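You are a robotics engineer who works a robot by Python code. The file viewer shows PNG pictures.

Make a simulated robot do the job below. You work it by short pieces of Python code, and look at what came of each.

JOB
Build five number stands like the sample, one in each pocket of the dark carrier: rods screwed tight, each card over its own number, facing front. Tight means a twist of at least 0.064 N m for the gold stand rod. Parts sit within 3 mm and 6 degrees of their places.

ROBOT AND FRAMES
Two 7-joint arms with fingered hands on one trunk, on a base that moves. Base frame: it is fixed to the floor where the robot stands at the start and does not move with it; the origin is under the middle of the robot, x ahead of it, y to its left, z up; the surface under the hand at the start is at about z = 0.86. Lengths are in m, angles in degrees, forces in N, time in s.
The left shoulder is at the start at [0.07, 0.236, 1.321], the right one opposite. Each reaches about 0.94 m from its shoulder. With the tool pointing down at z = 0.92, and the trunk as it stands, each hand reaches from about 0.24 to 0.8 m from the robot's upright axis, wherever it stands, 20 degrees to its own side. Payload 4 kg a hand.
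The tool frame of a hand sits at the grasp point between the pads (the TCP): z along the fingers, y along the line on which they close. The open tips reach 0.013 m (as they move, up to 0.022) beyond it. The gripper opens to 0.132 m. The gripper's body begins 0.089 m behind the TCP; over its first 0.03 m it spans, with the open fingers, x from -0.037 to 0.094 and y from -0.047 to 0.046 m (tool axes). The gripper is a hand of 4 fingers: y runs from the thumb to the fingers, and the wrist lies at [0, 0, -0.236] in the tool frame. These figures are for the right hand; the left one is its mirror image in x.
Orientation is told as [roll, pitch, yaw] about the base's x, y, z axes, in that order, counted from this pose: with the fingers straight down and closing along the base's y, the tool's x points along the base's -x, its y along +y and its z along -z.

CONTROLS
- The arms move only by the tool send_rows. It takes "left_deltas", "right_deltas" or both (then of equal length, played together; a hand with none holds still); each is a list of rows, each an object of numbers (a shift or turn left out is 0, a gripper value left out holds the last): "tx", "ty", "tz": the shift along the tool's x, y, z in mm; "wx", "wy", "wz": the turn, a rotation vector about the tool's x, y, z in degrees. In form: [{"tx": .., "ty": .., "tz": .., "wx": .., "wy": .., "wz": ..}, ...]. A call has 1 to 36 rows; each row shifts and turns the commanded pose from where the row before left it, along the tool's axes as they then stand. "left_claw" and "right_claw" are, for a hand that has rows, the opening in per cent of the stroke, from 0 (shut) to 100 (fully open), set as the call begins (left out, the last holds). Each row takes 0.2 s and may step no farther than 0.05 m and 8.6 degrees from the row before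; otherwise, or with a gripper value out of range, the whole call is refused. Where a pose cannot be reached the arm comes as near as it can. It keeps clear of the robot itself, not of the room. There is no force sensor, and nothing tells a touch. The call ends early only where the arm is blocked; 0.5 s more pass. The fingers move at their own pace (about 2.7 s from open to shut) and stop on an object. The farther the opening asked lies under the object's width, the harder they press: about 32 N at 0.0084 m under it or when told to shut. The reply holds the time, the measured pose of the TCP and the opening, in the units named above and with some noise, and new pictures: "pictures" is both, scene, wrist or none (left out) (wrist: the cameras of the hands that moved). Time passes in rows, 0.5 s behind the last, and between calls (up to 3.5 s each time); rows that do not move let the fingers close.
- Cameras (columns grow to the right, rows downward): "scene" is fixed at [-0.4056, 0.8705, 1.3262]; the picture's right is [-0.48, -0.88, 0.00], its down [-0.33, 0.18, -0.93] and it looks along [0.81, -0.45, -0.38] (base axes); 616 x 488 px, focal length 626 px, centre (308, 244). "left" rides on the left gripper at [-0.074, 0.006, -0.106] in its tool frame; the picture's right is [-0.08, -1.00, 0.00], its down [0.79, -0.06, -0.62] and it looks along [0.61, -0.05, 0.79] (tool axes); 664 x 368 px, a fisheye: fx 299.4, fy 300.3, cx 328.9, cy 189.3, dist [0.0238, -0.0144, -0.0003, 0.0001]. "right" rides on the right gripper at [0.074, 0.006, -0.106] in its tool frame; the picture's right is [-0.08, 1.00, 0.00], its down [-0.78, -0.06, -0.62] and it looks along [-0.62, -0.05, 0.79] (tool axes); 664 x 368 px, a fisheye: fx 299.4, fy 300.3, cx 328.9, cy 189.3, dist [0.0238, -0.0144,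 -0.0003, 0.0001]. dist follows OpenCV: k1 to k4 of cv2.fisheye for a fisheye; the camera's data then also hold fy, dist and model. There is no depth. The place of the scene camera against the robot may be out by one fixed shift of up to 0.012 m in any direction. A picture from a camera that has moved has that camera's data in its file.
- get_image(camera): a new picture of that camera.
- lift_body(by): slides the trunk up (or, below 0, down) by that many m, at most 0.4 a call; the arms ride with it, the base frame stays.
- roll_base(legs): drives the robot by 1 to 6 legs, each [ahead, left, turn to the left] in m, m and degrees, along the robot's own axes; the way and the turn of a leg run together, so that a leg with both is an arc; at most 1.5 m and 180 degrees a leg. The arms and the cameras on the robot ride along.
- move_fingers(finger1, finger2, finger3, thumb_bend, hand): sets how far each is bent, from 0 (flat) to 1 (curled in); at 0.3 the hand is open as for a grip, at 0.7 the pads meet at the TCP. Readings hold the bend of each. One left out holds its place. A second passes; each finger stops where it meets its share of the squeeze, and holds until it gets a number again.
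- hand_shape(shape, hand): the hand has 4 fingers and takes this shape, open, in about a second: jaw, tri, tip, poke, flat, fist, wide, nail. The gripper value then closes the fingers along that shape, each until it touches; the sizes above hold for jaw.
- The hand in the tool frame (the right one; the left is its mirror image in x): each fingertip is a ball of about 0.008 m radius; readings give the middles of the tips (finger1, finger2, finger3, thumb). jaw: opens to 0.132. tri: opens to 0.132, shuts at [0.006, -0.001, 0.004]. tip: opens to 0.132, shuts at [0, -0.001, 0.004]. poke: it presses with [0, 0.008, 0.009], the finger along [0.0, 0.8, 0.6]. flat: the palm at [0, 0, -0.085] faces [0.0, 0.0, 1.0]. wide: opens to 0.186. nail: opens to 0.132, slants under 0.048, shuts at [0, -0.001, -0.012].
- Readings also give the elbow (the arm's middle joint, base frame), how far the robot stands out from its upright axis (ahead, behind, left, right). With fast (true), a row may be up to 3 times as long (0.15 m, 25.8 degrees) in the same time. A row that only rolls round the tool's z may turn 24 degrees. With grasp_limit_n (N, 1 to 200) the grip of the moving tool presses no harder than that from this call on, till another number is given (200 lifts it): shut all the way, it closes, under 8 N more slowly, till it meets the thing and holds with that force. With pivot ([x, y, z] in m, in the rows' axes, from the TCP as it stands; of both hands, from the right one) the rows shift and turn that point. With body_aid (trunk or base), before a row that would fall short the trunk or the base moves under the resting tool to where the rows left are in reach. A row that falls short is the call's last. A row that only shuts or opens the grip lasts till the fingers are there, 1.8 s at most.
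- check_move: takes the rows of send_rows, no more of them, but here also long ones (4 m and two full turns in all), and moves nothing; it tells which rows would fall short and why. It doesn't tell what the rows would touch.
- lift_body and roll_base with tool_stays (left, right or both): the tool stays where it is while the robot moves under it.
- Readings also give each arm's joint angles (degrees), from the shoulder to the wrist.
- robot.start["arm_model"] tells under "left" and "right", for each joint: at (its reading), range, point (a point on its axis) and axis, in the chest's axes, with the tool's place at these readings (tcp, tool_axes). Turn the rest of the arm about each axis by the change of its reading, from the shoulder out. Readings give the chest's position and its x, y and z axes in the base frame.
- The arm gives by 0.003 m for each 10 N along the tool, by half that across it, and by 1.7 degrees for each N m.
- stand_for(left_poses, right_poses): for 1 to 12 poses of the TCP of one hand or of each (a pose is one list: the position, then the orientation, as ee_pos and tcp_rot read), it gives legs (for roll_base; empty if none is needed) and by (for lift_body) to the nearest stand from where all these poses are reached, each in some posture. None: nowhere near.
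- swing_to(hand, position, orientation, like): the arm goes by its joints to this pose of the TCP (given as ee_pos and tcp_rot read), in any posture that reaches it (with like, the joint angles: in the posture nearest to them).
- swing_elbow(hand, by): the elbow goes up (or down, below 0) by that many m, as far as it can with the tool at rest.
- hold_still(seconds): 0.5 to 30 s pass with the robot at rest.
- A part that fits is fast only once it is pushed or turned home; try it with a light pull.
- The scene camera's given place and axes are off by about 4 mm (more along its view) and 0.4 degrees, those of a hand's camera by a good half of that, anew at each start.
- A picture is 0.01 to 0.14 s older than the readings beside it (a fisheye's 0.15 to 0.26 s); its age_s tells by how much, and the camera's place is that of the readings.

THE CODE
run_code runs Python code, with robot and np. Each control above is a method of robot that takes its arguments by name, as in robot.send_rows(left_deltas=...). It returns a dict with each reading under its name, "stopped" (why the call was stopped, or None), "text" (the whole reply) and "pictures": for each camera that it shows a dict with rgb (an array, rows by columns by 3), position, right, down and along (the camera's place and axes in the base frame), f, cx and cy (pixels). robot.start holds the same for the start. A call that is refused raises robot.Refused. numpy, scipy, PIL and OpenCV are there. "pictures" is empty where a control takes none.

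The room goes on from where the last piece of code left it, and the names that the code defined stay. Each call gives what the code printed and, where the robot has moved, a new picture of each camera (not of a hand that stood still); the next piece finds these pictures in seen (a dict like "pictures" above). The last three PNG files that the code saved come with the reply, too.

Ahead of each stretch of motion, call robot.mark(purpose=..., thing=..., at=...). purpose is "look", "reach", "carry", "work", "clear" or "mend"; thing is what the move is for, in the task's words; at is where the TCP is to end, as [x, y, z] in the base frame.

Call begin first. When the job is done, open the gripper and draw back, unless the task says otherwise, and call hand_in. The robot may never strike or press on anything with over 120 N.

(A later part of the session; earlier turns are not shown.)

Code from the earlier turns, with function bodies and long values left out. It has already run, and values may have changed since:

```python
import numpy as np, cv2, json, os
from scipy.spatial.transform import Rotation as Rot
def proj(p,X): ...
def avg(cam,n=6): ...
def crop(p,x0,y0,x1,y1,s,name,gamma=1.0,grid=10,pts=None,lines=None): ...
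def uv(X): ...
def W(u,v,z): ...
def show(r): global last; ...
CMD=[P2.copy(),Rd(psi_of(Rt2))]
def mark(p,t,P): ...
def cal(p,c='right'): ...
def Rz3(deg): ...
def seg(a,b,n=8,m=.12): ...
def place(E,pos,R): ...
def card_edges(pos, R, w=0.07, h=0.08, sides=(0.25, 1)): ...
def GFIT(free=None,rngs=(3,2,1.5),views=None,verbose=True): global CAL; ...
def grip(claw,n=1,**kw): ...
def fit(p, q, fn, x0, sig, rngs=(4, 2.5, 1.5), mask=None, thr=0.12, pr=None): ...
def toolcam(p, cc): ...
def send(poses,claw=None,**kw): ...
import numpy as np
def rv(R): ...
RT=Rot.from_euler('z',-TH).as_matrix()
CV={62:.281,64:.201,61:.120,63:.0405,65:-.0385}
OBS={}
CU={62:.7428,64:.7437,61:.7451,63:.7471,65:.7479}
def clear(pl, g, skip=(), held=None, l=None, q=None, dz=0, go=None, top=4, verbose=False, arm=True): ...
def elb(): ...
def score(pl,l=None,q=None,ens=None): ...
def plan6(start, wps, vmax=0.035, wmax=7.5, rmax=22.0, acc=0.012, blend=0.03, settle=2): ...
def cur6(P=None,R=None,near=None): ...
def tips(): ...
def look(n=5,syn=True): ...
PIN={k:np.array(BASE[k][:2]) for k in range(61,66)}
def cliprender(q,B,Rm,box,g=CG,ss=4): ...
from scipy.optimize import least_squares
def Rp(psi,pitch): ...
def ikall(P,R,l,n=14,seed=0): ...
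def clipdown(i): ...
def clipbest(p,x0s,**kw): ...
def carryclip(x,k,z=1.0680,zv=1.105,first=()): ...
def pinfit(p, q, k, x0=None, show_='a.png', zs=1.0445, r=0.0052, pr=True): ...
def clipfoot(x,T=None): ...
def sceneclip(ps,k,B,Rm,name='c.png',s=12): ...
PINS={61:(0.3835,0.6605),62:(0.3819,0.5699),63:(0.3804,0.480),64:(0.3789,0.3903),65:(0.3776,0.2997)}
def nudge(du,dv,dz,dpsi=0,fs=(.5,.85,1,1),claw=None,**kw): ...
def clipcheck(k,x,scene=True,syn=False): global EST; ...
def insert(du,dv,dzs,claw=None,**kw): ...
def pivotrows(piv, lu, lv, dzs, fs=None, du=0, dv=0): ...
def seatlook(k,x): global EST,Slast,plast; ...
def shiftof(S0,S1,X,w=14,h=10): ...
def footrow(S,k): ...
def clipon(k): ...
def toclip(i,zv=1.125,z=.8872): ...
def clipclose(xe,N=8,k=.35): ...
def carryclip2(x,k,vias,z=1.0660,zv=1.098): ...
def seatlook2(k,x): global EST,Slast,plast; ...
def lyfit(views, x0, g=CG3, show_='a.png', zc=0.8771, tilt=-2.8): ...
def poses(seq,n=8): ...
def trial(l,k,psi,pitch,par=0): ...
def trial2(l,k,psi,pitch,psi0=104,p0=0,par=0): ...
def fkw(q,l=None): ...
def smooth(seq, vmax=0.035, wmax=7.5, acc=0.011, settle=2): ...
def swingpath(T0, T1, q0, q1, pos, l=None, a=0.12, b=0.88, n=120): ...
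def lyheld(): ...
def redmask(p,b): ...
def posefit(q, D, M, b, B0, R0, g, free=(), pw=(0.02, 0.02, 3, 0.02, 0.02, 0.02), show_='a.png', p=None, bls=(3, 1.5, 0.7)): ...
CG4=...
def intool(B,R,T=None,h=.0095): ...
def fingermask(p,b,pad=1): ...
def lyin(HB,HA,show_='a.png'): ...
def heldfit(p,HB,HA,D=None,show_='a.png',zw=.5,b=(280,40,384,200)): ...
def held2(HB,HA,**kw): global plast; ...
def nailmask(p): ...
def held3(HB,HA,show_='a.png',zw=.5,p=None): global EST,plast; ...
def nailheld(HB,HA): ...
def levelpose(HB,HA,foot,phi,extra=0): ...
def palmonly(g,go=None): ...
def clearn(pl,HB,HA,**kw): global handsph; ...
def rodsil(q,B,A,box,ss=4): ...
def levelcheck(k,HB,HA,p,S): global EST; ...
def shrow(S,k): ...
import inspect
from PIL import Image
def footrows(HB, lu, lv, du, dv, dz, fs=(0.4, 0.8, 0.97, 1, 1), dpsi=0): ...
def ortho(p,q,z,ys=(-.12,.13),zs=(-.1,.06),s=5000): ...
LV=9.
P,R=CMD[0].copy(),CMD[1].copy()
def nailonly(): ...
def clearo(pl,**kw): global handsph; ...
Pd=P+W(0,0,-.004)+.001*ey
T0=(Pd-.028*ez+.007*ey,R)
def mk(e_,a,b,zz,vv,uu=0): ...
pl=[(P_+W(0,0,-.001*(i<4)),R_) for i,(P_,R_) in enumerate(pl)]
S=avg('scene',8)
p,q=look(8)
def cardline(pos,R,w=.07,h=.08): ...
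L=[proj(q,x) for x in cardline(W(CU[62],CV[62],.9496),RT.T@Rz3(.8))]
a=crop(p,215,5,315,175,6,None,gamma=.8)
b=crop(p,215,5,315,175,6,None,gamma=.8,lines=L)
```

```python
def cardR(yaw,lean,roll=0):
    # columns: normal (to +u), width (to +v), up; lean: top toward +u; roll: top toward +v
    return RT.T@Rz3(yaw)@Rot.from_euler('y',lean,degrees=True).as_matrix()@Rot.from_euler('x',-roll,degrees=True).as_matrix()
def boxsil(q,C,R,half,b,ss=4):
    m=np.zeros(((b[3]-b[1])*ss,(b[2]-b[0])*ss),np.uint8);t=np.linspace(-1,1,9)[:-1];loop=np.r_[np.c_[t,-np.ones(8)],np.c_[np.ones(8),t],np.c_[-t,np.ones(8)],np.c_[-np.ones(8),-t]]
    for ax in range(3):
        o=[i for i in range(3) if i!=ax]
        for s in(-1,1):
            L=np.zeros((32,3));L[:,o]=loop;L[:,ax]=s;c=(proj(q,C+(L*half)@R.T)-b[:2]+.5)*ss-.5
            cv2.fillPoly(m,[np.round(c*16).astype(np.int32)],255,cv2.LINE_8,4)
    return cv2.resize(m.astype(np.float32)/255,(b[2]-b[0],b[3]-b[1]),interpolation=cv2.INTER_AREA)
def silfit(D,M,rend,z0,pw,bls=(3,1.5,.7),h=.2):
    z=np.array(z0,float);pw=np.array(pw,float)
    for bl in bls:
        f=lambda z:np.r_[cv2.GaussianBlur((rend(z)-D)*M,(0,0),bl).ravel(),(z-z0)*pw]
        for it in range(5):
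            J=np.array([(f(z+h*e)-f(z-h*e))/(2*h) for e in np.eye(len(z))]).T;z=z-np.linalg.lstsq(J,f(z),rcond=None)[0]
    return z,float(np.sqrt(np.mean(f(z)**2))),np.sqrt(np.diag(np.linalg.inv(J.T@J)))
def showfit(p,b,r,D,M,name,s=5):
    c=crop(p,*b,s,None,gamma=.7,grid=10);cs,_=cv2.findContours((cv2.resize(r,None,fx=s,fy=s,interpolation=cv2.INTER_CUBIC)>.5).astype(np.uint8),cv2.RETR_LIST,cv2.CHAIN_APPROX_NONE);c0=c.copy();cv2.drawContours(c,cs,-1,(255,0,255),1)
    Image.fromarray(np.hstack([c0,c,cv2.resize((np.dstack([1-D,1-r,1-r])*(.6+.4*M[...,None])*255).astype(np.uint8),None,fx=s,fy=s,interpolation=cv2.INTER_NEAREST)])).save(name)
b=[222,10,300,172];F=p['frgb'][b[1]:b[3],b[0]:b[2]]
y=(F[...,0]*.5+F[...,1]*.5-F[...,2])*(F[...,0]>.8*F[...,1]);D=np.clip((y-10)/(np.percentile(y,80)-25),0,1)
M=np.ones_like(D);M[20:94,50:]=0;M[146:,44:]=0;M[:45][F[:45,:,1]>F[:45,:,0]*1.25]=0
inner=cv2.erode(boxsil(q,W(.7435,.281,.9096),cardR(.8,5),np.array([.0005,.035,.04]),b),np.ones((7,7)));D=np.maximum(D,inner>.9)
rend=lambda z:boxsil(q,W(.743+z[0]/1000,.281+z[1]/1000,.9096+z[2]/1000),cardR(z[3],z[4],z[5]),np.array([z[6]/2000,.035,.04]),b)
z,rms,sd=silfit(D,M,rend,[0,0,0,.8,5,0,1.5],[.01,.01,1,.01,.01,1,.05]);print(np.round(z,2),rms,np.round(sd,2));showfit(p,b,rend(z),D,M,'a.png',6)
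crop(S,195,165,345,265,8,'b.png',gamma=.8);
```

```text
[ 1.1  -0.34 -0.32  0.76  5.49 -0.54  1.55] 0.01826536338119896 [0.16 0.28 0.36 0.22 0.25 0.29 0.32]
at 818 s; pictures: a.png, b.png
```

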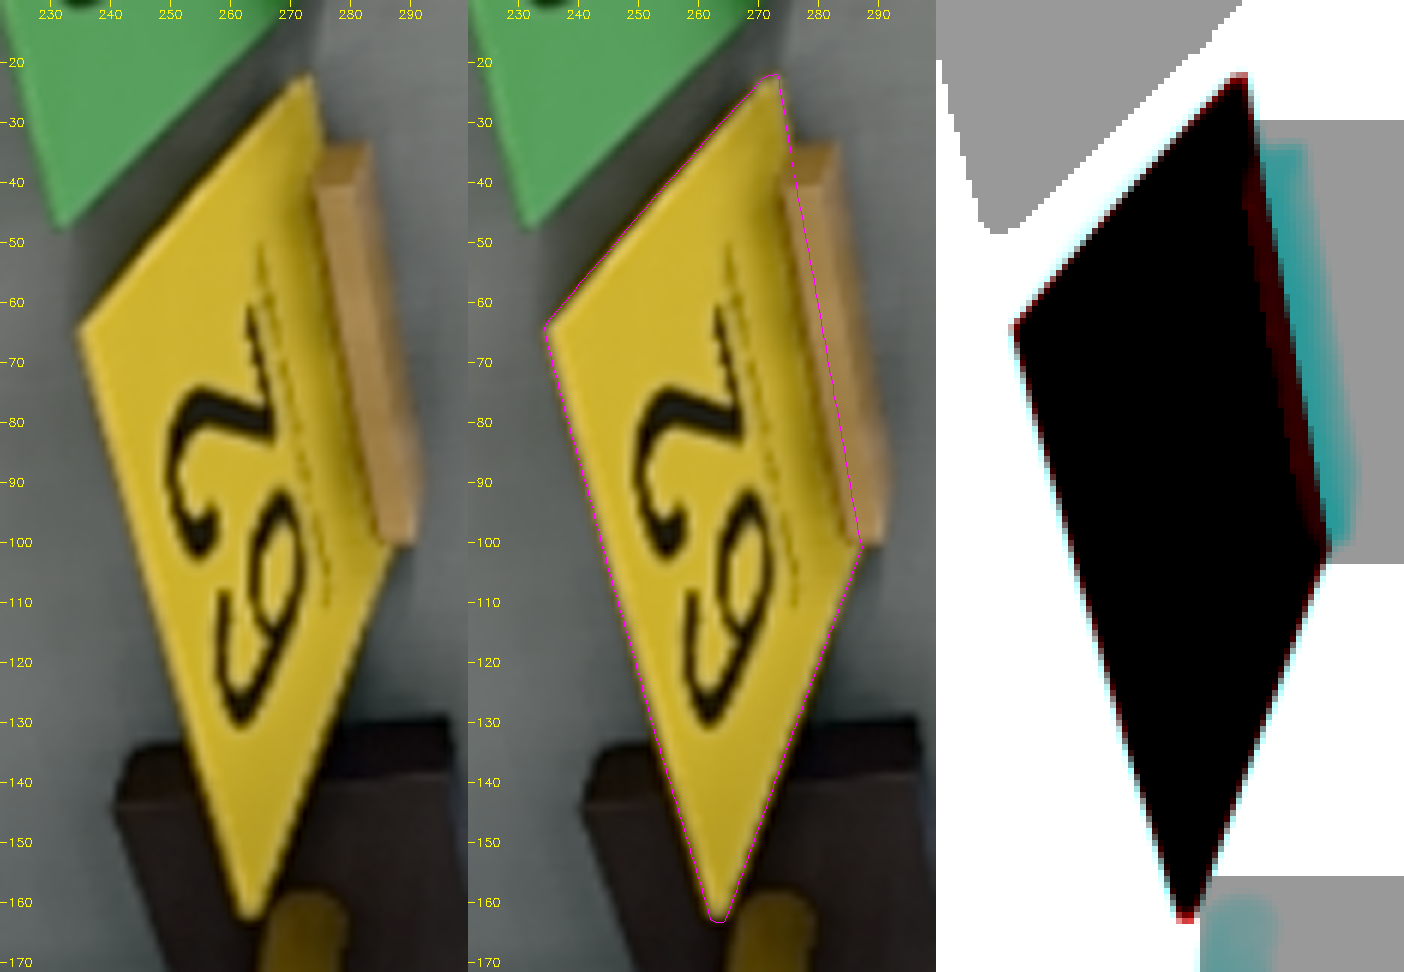

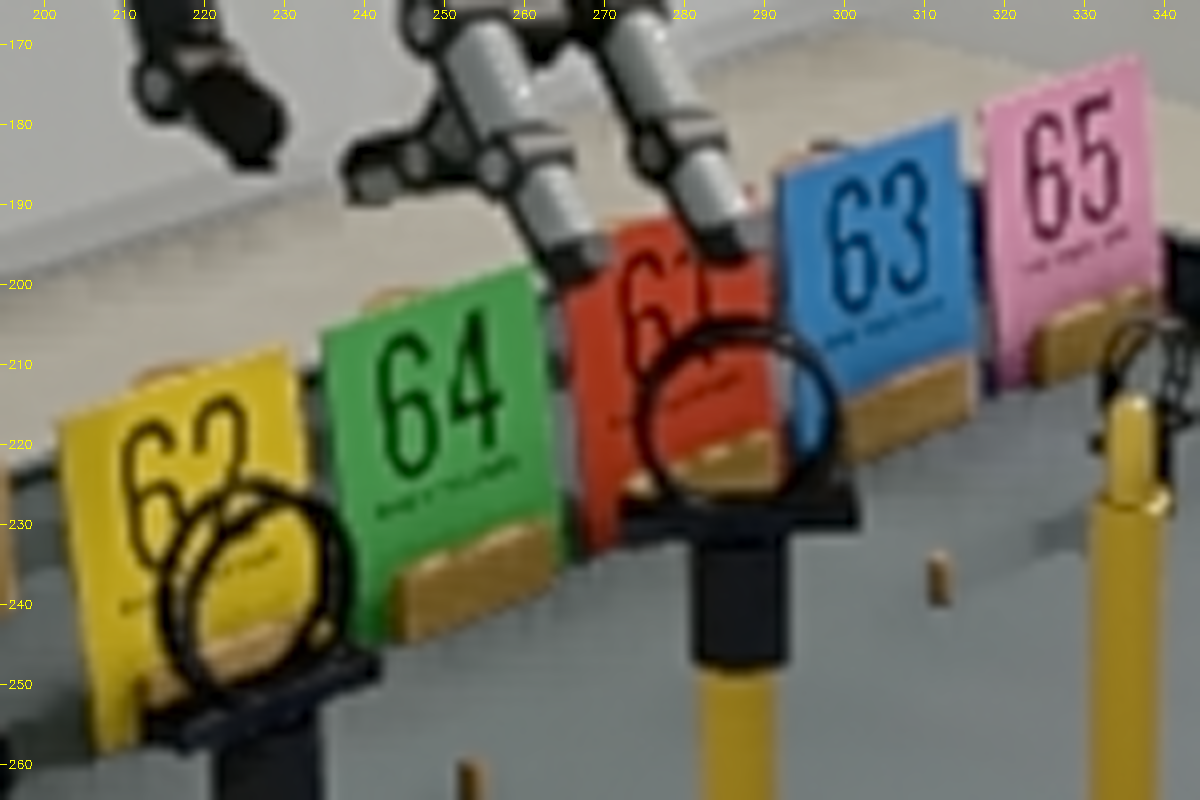

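```python
s=cur6();e=(.7412,.278,.9325,90.8,0,LV)
pl=plan6(s,[(.738,.278,.985,90.8,0,LV),(e[0],e[1],.96,90.8,0,LV),e],vmax=.02,acc=.006,blend=.02);print(len(pl))
Q=clear([tuple(CMD)]+pl,.06,skip=('card62',),top=5);print(score(pl))
pl=pl+[pl[-1]]*1
r=send(pl,18,grasp_limit_n=10);tips()
p,q=look(8);S=avg('scene',6)
Image.fromarray(p['rgb']).resize((1328,736),Image.LANCZOS).save('a.png');crop(S,130,60,290,270,5,'b.png',gamma=.8);
```

```text
10
  model0: err 0 margin 23 (j5) elbow z 1.366..1.411 end [0.482 0.158 1.366] [  82   62 -120   48  -52   27  -48] dq 6
  model1: err 0 margin 23 (j3) elbow z 1.367..1.411 end [0.482 0.158 1.367] [  82   62 -120   48  -51   27  -47] dq 6
  gaps: s_card 15 (box at [0.741 0.278 0.944]); s_bar 34 (box at [0.741 0.278 0.944]); card64 35 (f1 at [0.741 0.278 0.944]); hold1 37 (thumb at [0.741 0.278 0.932]); block62 39 (f1 at [0.741 0.278 0.932]); shelf 66 (arm at [0.703 0.277 0.999])
(array([0.0746, 0.0745, 0.0738]), array([23.6925, 23.4996, 22.9911]), array([0., 0., 0.]), array([1.3663, 1.3667, 1.3705]))
t 821.1 stop None uvz [0.7421 0.2784 0.9327] rpy [ 0.1 -9.  90.5] gap 0.0255 q [83.2, 61.0, -123.8, 48.1, -49.5, 29.3, -45.5] chest 1.41
  meas [0.7424 0.279  0.9316] psi 90.43 meas-cmd mm [ 1.2  1.  -0.9] deg(tool) [-0.33  0.01  0.42]
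  rows 11 dt 2.6
  tips [[23.3, 18.2, 5.3], [-0.5, 18.2, 5.0], [-22.5, 17.8, 4.8], [-0.4, -22.8, 3.2]] [0.64, 0.64, 0.64, 0.62] jaw 0.0255
at 821 s; pictures: scene, right, a.png, b.png
```

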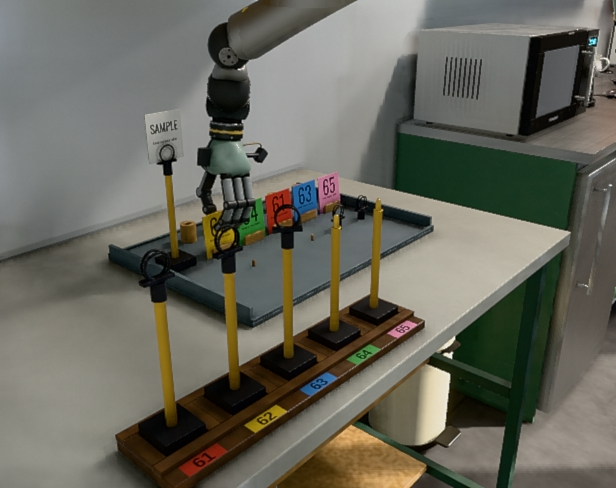

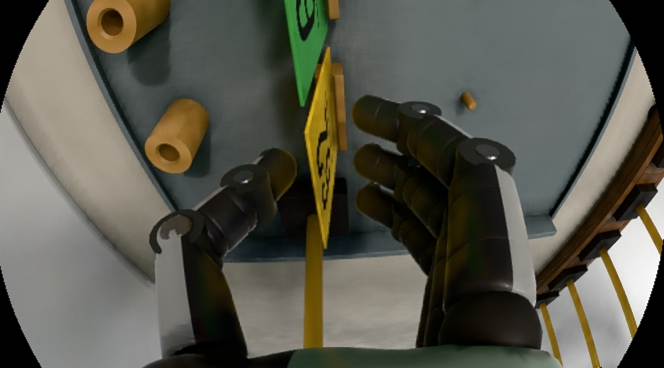

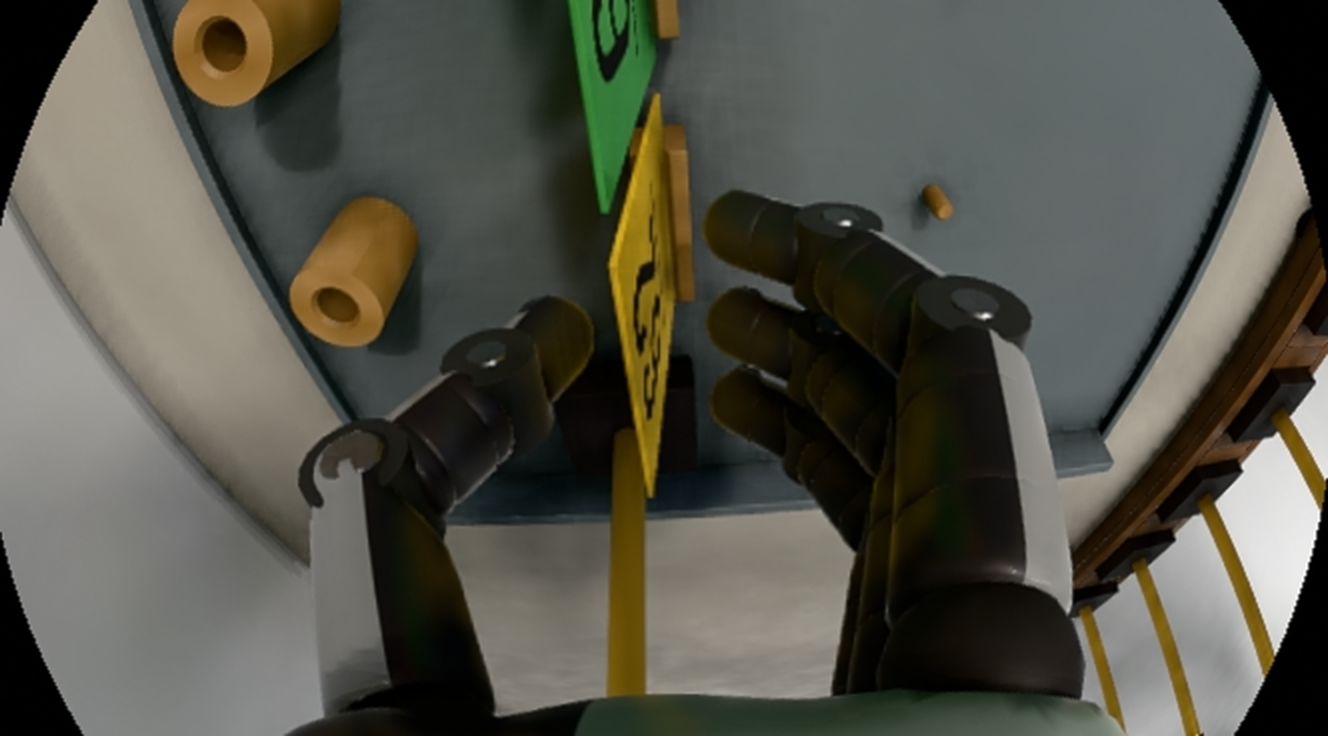

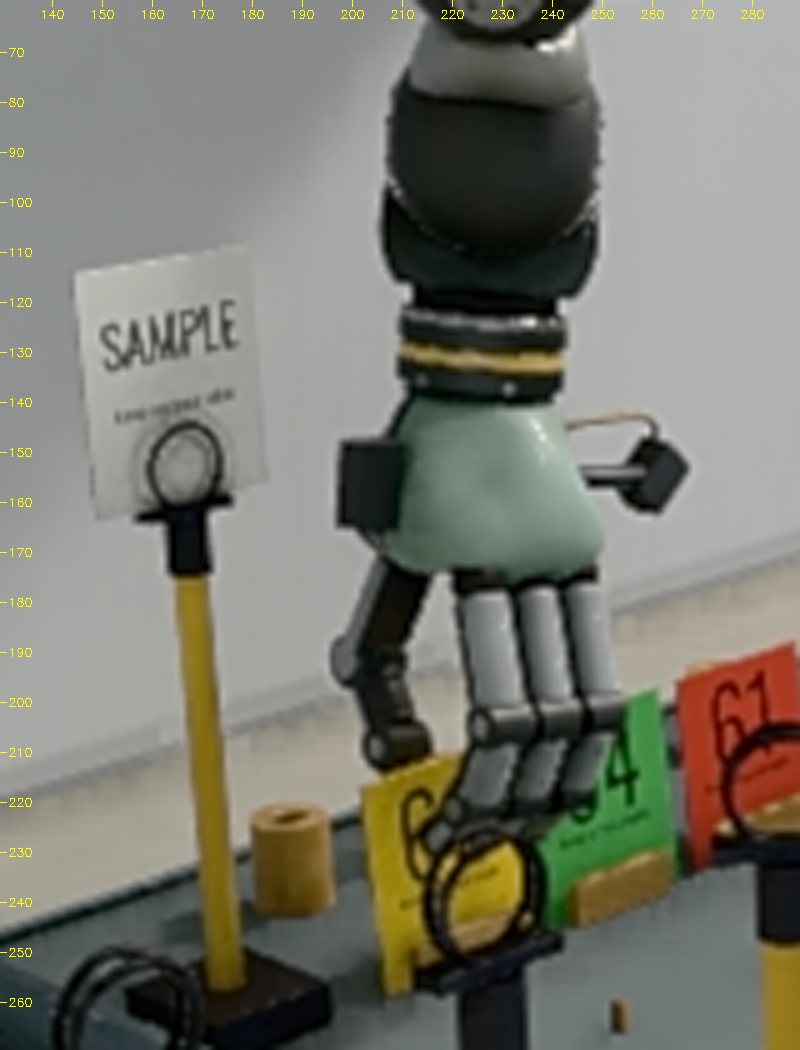

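```python
r=grip(0,2,grasp_limit_n=10);tips()
p,q=look(8)
Image.fromarray(p['rgb'][20:300,230:430]).resize((800,1120),Image.LANCZOS).save('a.png')
```

```text
t 823.1 stop None uvz [0.7417 0.2782 0.9328] rpy [ 0.1 -9.  90.5] gap 0.0001 q [83.2, 61.0, -123.8, 48.0, -49.5, 29.3, -45.5] chest 1.41
  meas [0.742  0.2788 0.9317] psi 90.4 meas-cmd mm [ 0.5  0.6 -0.7] deg(tool) [-0.31  0.02  0.34]
  rows 2 dt 2.0
  tips [[23.2, 3.1, 6.1], [0.1, 4.3, 5.5], [-22.4, 3.6, 4.9], [1.1, -10.7, 3.6]] [0.71, 0.71, 0.71, 0.7] jaw 0.0001
at 823 s; pictures: scene, right, a.png
```

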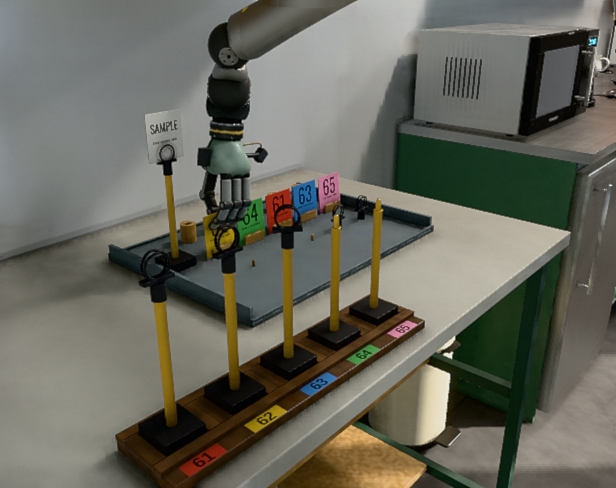

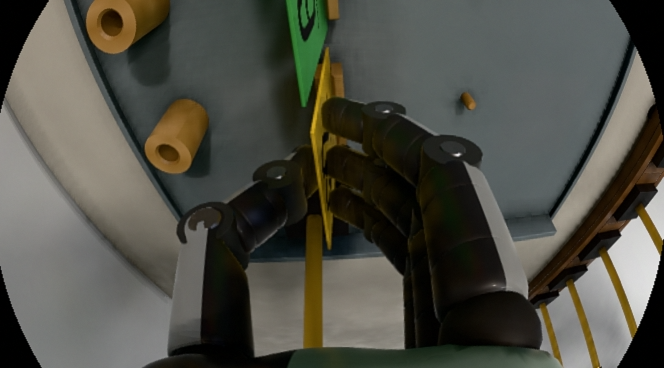

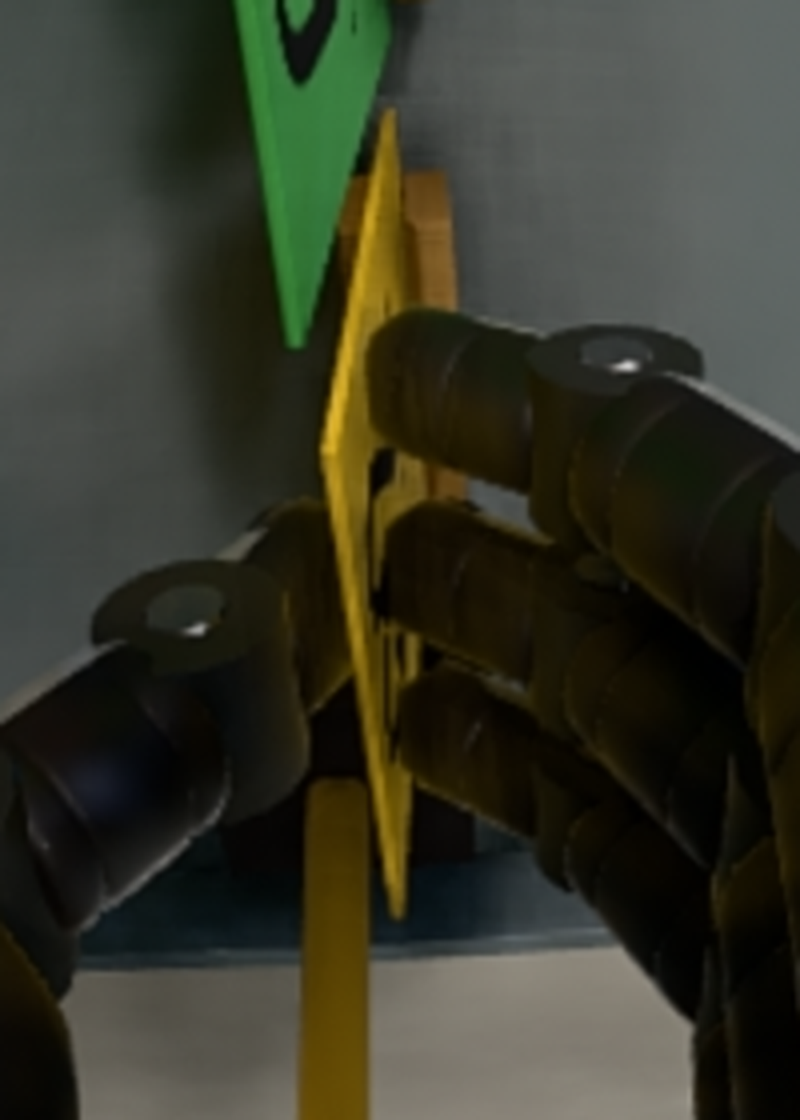

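```python
def cardheld(C,A,r=.004):
    # C, A: the card's middle and axes in the tool frame
    return np.array([np.r_[C+A@[0,y,z],r] for y in np.linspace(-.032,.032,7) for z in(-.037,-.02,0,.02,.037)])
Cc=EST[1].T@(W(.7435,.2807,.9093)-EST[0]);Ac=EST[1].T@cardR(.8,3)
print(np.round(1000*Cc,1),np.round(Ac,3))
def cardpose(Cc,Ac,k,zb,yaw=-.94,du=0,dv=0):
    R=cardR(yaw,0)@Ac.T;return W(PIN[k][0]+du,PIN[k][1]+dv,zb+.04)-R@Cc,R
A0=EST[1].T@cardR(.8,0)
T=cardpose(EST[1].T@(W(.745,.2807,.9093)-EST[0]),A0,62,1.110);e=cur6(*T);print(np.round(e,4))
s=cur6()
for wps in ([(s[0]+.001,s[1],.965,*s[3:]),(.70,s[1]+.004,.995,*s[3:]),(.50,.47,1.13,*e[3:]),(.42,.545,e[2]+.006,*e[3:]),tuple(e)],):
    pl=plan6(s,wps,vmax=.036,acc=.008,blend=.04);print(len(pl))
    Q=clear([tuple(CMD)]+pl,.002,skip=('card62','block62','trayfloor','table'),held=cardheld(Cc,Ac),top=6,verbose=True);print(score(pl+[(T[0]-[0,0,z],T[1]) for z in(.01,.02,.03,.042)]))
```

```text
[ 1.4 -1.8 23. ] [[ 0.002 -0.988 -0.156]
 [-0.999  0.006 -0.049]
 [ 0.049  0.156 -0.987]]
[ 0.3798  0.5661  1.173  88.7036 -0.0092  8.9905]
22
  model0: err 0 margin 9 (j5) elbow z 1.369..1.525 end [0.47  0.246 1.525] [ 118   45 -112  121  -71   11   34] dq 10
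      [0.742 0.278 0.932] [  83   61 -124   48  -50   29  -46] [0.483 0.161 1.369]
      [0.742 0.278 0.936] [  84   61 -123   49  -50   29  -46] [0.483 0.159 1.371]
      [0.742 0.278 0.948] [  86   62 -123   50  -52   28  -47] [0.483 0.155 1.378]
      [0.738 0.279 0.966] [  89   64 -123   53  -55   26  -47] [0.481 0.143 1.389]
      [0.717 0.281 0.983] [  94   69 -123   63  -58   20  -45] [0.474 0.116 1.402]
      [0.691 0.292 1.001] [  98   73 -122   73  -61   15  -42] [0.466 0.092 1.41 ]
      [0.668 0.313 1.017] [ 101   75 -120   80  -64   11  -37] [0.462 0.083 1.415]
      [0.644 0.335 1.033] [ 103   76 -119   87  -66    9  -31] [0.46  0.079 1.419]
      [0.621 0.357 1.049] [ 105   76 -118   93  -68    7  -26] [0.46  0.079 1.424]
      [0.597 0.379 1.065] [ 106   75 -117   98  -70    6  -20] [0.461 0.082 1.428]
      [0.574 0.401 1.08 ] [ 108   74 -116  103  -72    5  -14] [0.464 0.09  1.434]
      [0.55  0.423 1.096] [ 109   72 -115  107  -73    5   -7] [0.467 0.101 1.442]
      [0.527 0.445 1.112] [ 111   69 -114  110  -75    6   -1] [0.471 0.115 1.451]
      [0.503 0.467 1.128] [ 112   66 -113  113  -75    7    6] [0.475 0.132 1.462]
      [0.479 0.49  1.143] [ 114   62 -112  116  -75    8   12] [0.478 0.153 1.474]
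      [0.455 0.512 1.157] [ 115   58 -112  117  -75    9   18] [0.478 0.176 1.488]
      [0.432 0.534 1.172] [ 117   53 -111  118  -75   11   23] [0.477 0.2   1.503]
      [0.411 0.549 1.177] [ 117   50 -111  119  -74   12   28] [0.475 0.219 1.513]
      [0.394 0.559 1.175] [ 117   47 -111  120  -73   11   31] [0.473 0.234 1.518]
      [0.383 0.564 1.173] [ 117   46 -111  121  -72   11   34] [0.472 0.243 1.52 ]
      [0.381 0.566 1.173] [ 117   45 -111  121  -72   11   34] [0.471 0.245 1.522]
      [0.38  0.566 1.173] [ 118   45 -111  121  -71   11   34] [0.471 0.245 1.523]
      [0.38  0.566 1.173] [ 118   45 -112  121  -71   11   34] [0.47  0.246 1.525]
  model1: err 0 margin 11 (j5) elbow z 1.369..1.526 end [0.47  0.246 1.526] [ 118   45 -112  121  -71   11   34] dq 10
  gaps: card64 8 (HELD at [0.742 0.278 0.936]); K62r 12 (HELD at [0.38  0.566 1.173]); s_card 15 (box at [0.742 0.278 0.948]); block64 17 (HELD at [0.742 0.278 0.936]); s_base 29 (HELD at [0.742 0.278 0.942]); K63r 33 (HELD at [0.405 0.552 1.176]); shelf 39 (arm at [0.455 0.512 1.157])
(array([0.0386, 0.0405, 0.0404]), array([ 8.6684, 10.6011, 12.5074]), array([0., 0., 0.]), array([1.5042, 1.5026, 1.5025]))
at 823 s; pictures: none, as the robot has not moved
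```

```python
wps=[(s[0]+.001,s[1],.975,*s[3:]),(.70,s[1]+.004,1.0,*s[3:]),(.50,.47,1.13,*e[3:]),(.42,.545,e[2]+.006,*e[3:]),tuple(e)]
pl=plan6(s,wps,vmax=.036,acc=.008,blend=.04);print([np.round(uv(x[0]),3).tolist() for x in pl[:6]])
mark('carry','card 62',T[0]-[0,0,.042])
r=send(pl);tips();OBS.pop('card62')
p,q=look(8);S=avg('scene',8)
Image.fromarray(p['rgb'][0:300,230:430]).resize((800,1200),Image.LANCZOS).save('a.png');crop(S,160,90,300,290,6,'b.png',gamma=.8);
```

```text
[[0.742, 0.278, 0.936], [0.742, 0.278, 0.947], [0.741, 0.278, 0.965], [0.729, 0.28, 0.983], [0.702, 0.285, 0.999], [0.678, 0.303, 1.014]]
t 828.4 stop None uvz [0.3791 0.5663 1.1711] rpy [ 0.3 -8.9 88.8] gap 0.0001 q [117.4, 45.4, -111.3, 121.5, -71.1, 10.7, 34.1] chest 1.412
  meas [0.3796 0.5652 1.1721] psi 88.66 meas-cmd mm [-0.1 -0.9 -0.9] deg(tool) [-0.1   0.05  0.08]
  rows 23 dt 5.3
  tips [[23.0, 4.5, 4.9], [0.1, 4.3, 5.5], [-22.4, 3.6, 4.9], [1.1, -10.7, 3.6]] [0.71, 0.71, 0.71, 0.7] jaw 0.0001
at 828 s; pictures: scene, right, a.png, b.png
```

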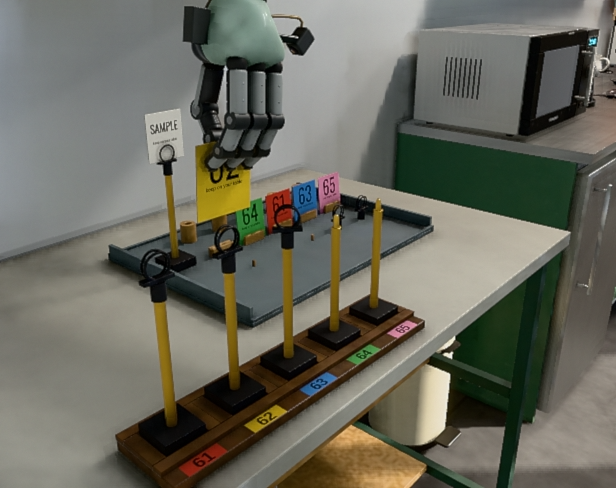

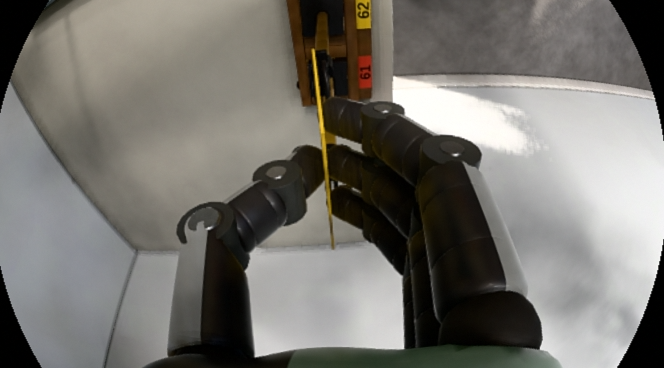

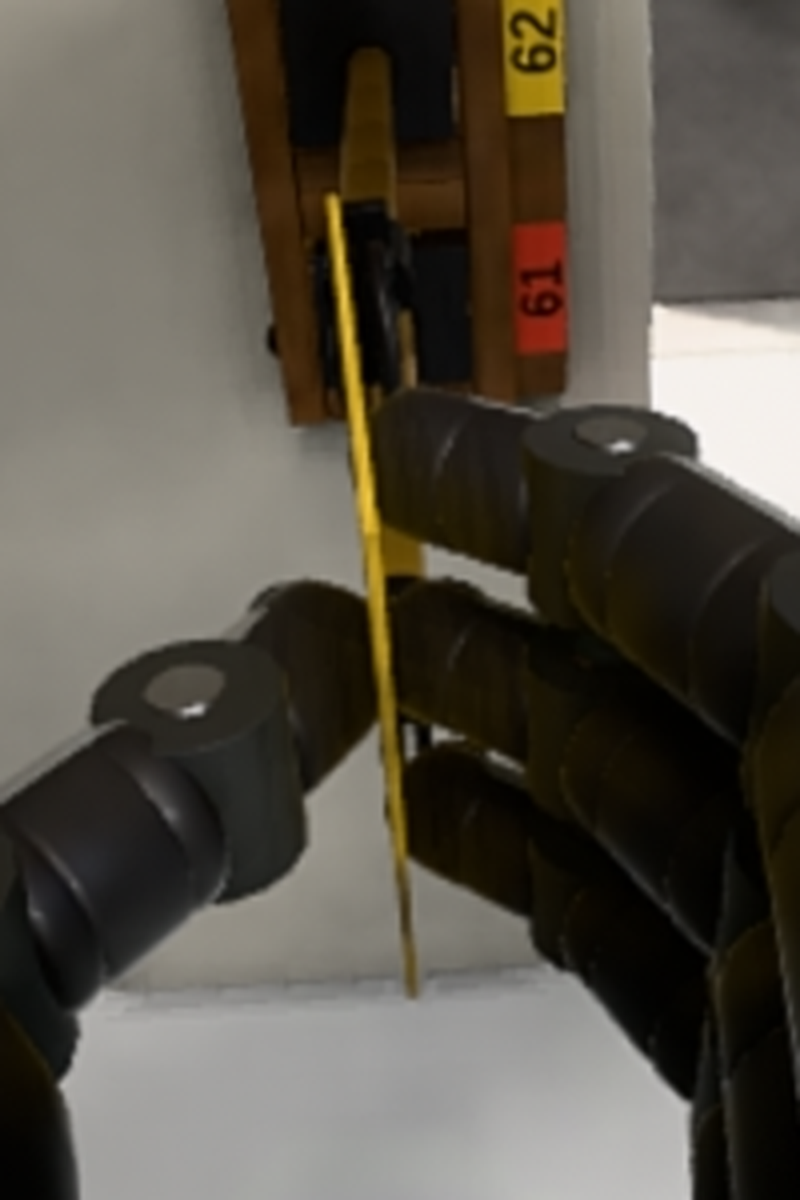

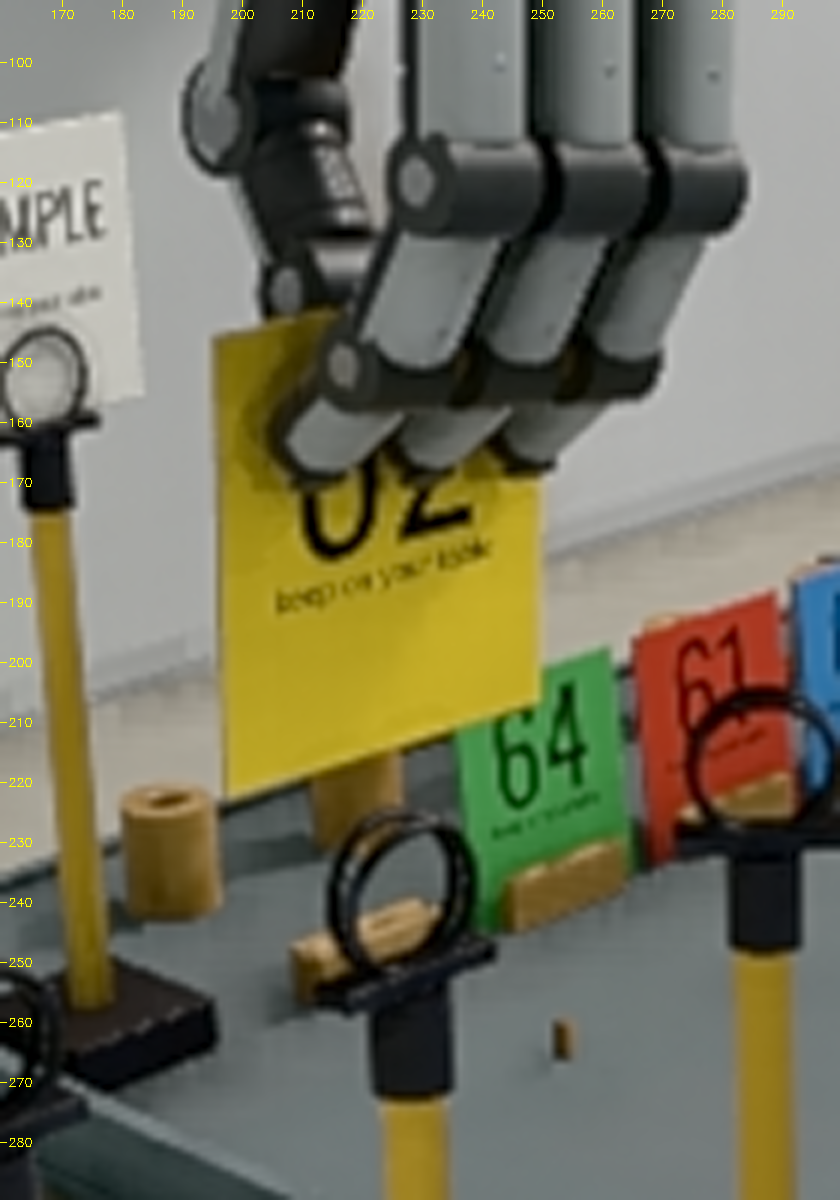

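```python
tc=toolcam(p,CAL['right'])
def corners(C,A): return np.array([C+A@[0,a*.035,b*.04] for a,b in((-1,-1),(-1,1),(1,1),(1,-1))])
def cardin(z,C0,A0):
    A=A0@Rot.from_rotvec(np.radians(z[3:6])).as_matrix();piv=np.array([0,0,.018]);return C0+A0@piv+z[:3]/1000-A@piv,A
b=[300,40,345,256];F=p['frgb'][b[1]:b[3],b[0]:b[2]]
y=(F[...,0]+F[...,1])/2;mx=cv2.GaussianBlur(np.max(y*((y-F[...,2])>35),1,keepdims=True),(0,0),2)
D=np.clip(((y-F[...,2])-25)/(.75*np.max(y-F[...,2],1,keepdims=True).clip(70)-25),0,1)*(y>.45*mx)
M=np.ones_like(D);M[85:106,26:]=0;M[:14,17:]=0;M[165:]=.3
Cn=EST[1].T@W(0,0,0);C0=np.array([.0014,-.0045,.023]);A0=Rot.from_rotvec([np.radians(5),0,0]).as_matrix()@A0 if 'A00' not in globals() else A00;A00=A0
rend=lambda z:boxsil(tc,*cardin(z,C0,A0),np.array([z[6]/2000,.035,.04]),b)
z,rms,sd=silfit(D,M,rend,[0,0,0,0,0,0,1.2],[.3,.01,.3,.5,.02,.02,.1]);print(np.round(z,2),rms,np.round(sd,2));showfit(p,b,rend(z),D,M,'a.png',5)
Cc,Ac=cardin(z,C0,A0)
def cardstate(Cc,Ac,T=None):
    P,R=T or EST;C=P+R@Cc;A=RT@R@Ac;B=RT@C-.04*A[:,2]
    print('  bottom middle',np.round(B,4),'lean',round(np.degrees(A[0,2]),2),'roll',round(np.degrees(A[1,2]),2),'yaw',round(np.degrees(np.arctan2(-A[0,1],A[1,1])),2));return B,A
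cardstate(Cc,Ac);print(np.round(proj(tc,corners(Cc,Ac)),1))
b2=[295,5,350,110];r=cliprender(q,W(*PIN[62],1.045),RT.T@np.array([[0,1,0],[-1,0,0],[0,0,1.]]),b2,CG4)
c=crop(p,*b2,11,None,gamma=.4);c0=c.copy();cs,_=cv2.findContours((cv2.resize(r,None,fx=11,fy=11,interpolation=cv2.INTER_CUBIC)>.5).astype(np.uint8),cv2.RETR_LIST,cv2.CHAIN_APPROX_NONE);cv2.drawContours(c,cs,-1,(0,255,0),1)
Image.fromarray(np.hstack([c0,c])).save('b.png')
```

```text
[ 0.94  0.12  0.15 -0.1   0.93 -0.32  1.29] 0.054028457154951165 [0.4  0.08 0.72 0.5  0.12 0.15 0.17]
  bottom middle [0.3861 0.5667 1.1084] lean -3.91 roll 0.28 yaw -2.01
[[312.2  44.6]
 [321.9 129.1]
 [333.1 247. ]
 [321.9 144.6]]
at 828 s; pictures: a.png, b.png
```

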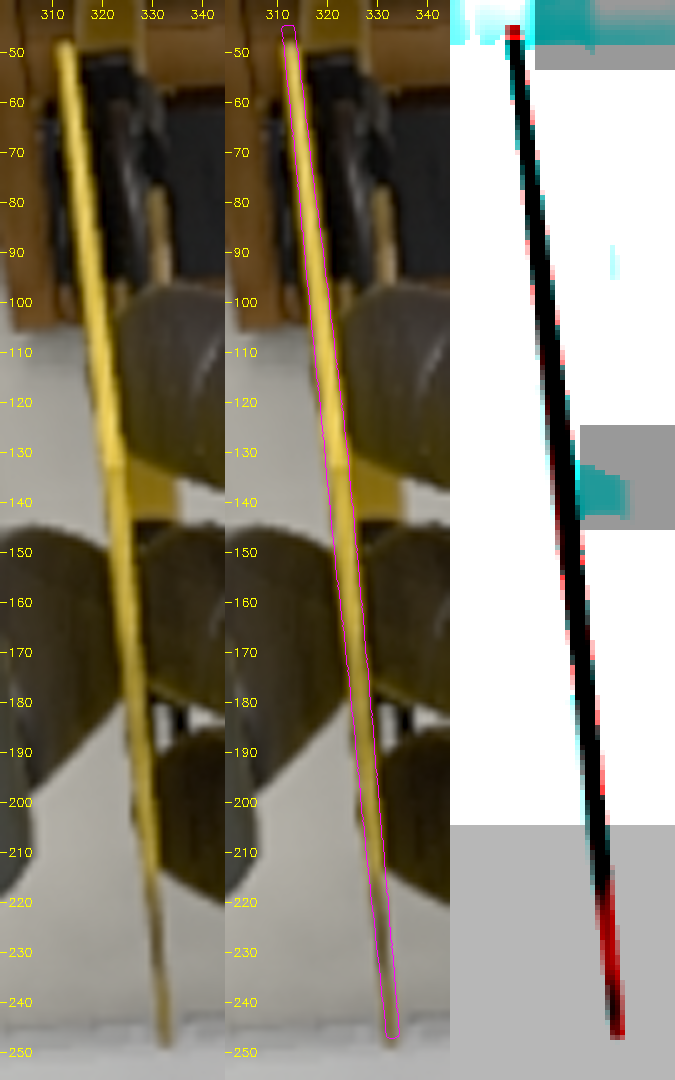

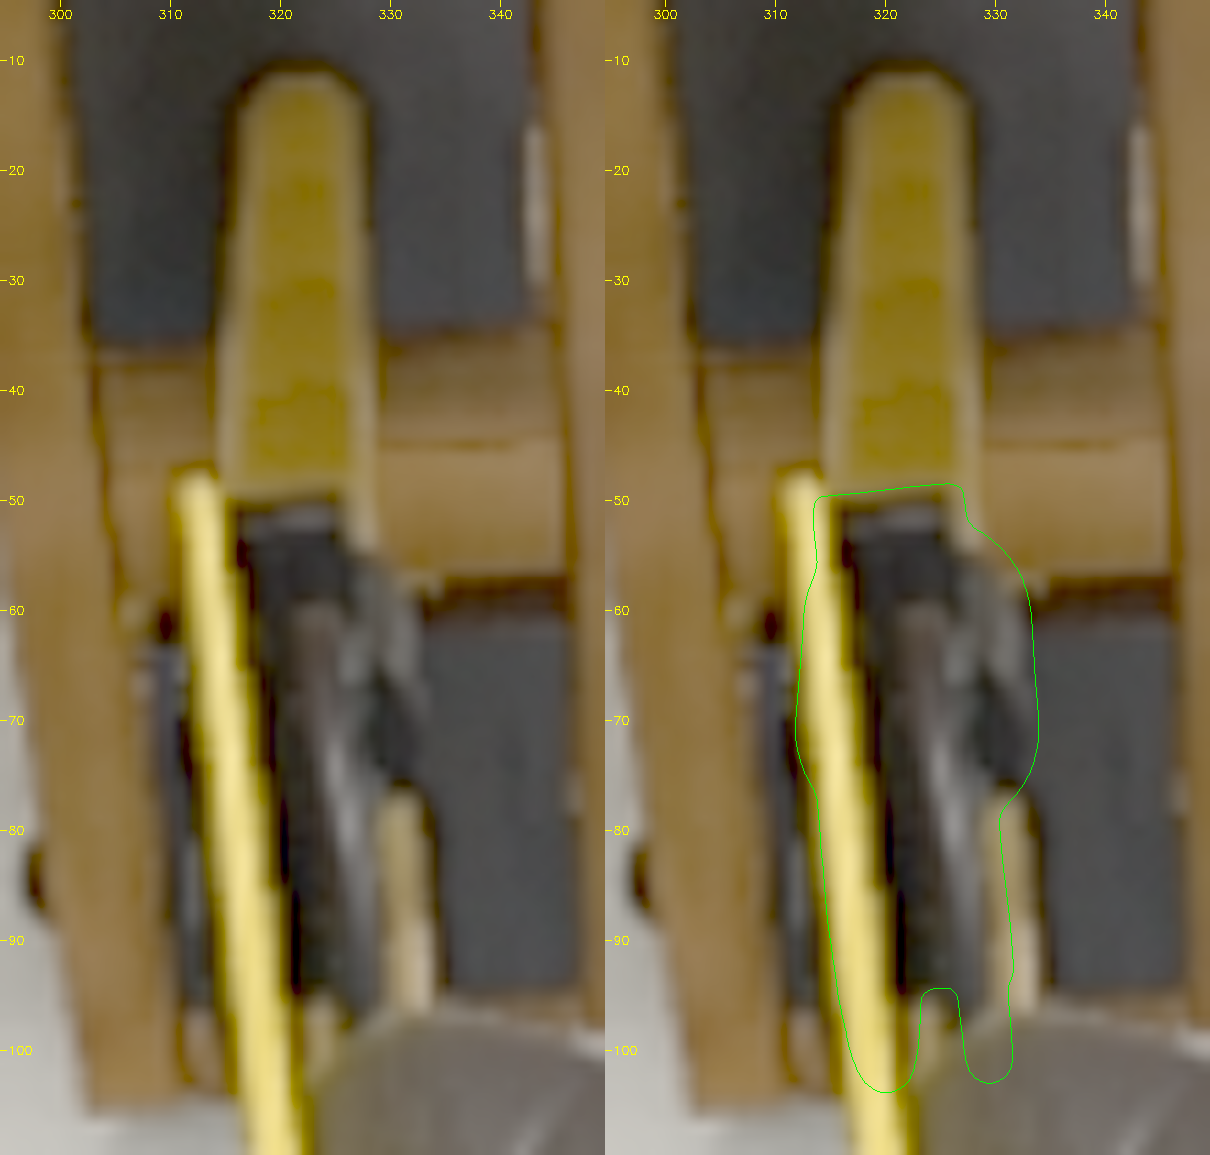

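```python
def cardmask(F,col):
    # how much of the card's colour each pixel has
    c=np.array(col,float);c=c-c.mean();c/=np.linalg.norm(c);d=F-F.mean(2,keepdims=True);a=d@c;o=np.linalg.norm(d-a[...,None]*c,axis=2);return a,o
def scard(S,k,B,A,name='c.png',pad=14,s=8):
    qs=cal(S,'scene');off=W(*(np.array(PINS[k])-PIN[k]),0);X=W(*(B+.04*A[:,2]))+off;cs=proj(qs,corners(X,RT.T@A));b=[int(cs[:,0].min())-pad,int(cs[:,1].min())-pad,int(cs[:,0].max())+pad,int(proj(qs,W(*PINS[k],1.03))[1])]
    r=cliprender(qs,W(*PINS[k],1.045),RT.T@Rz3(CY.get(k,0))@np.array([[0,1,0],[-1,0,0],[0,0,1.]]),b,CG4);c0=crop(S,*b,s,None,gamma=.75);c=crop(S,*b,s,None,gamma=.75,lines=[np.r_[cs,cs[:1]]])
    cc,_=cv2.findContours((cv2.resize(r,None,fx=s,fy=s,interpolation=cv2.INTER_CUBIC)>.5).astype(np.uint8),cv2.RETR_LIST,cv2.CHAIN_APPROX_NONE);cv2.drawContours(c,cc,-1,(255,0,255),1);Image.fromarray(np.hstack([c0,c])).save(name);return cs
CY={61:-1.8,62:0,63:-39.6}
def cornerfit(k,hp,sp,C0,A0,S,wh=1,ws=1):
    tc=toolcam(p,CAL['right']);qs=cal(S,'scene');off=W(*(np.array(PINS[k])-PIN[k]),0)
    def f(z):
        C,A=cardin(z,C0,A0);X=corners(C,A);h=proj(tc,X);s=proj(qs,X@EST[1].T+EST[0]+off+W(0,0,z[6]/1000))
        return np.r_[np.concatenate([wh*(h[i]-v)*[3,1] for i,v in hp.items()]),np.concatenate([ws*(s[i]-v) for i,v in sp.items()]),z[:6]*.02,z[6]*.5]
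    so=least_squares(f,np.zeros(7));print('  z',np.round(so.x,2),'res',np.round(so.fun[:-7],1));return cardin(so.x,C0,A0)
Cc,Ac=cornerfit(62,{0:(312.3,47.8),1:(322.3,133),2:(332.9,249.3)},{2:(195.3,145.5),3:(197.3,222.7),0:(249.7,206)},C0,A0,S)
B,A=cardstate(Cc,Ac);print(scard(S,62,B,A),PIN[62],PINS[62],np.round(1000*Cc,1))
```

```text
z [-0.42  0.01 -0.15  0.05  0.89 -0.49 -0.56] res [ 0.  -0.4 -0.  -0.   0.1  0.1 -0.4 -0.1 -0.2 -0.1 -0.3  0.2]
  bottom middle [0.3863 0.5682 1.1089] lean -3.95 roll 0.12 yaw -2.17
[[249.4291 205.6778]
 [250.2073 133.2303]
 [194.899  144.8301]
 [197.0464 222.0334]] [0.383  0.5682] (0.3819, 0.5699) [ 1.  -4.2 22.9]
at 828 s; pictures: c.png
```

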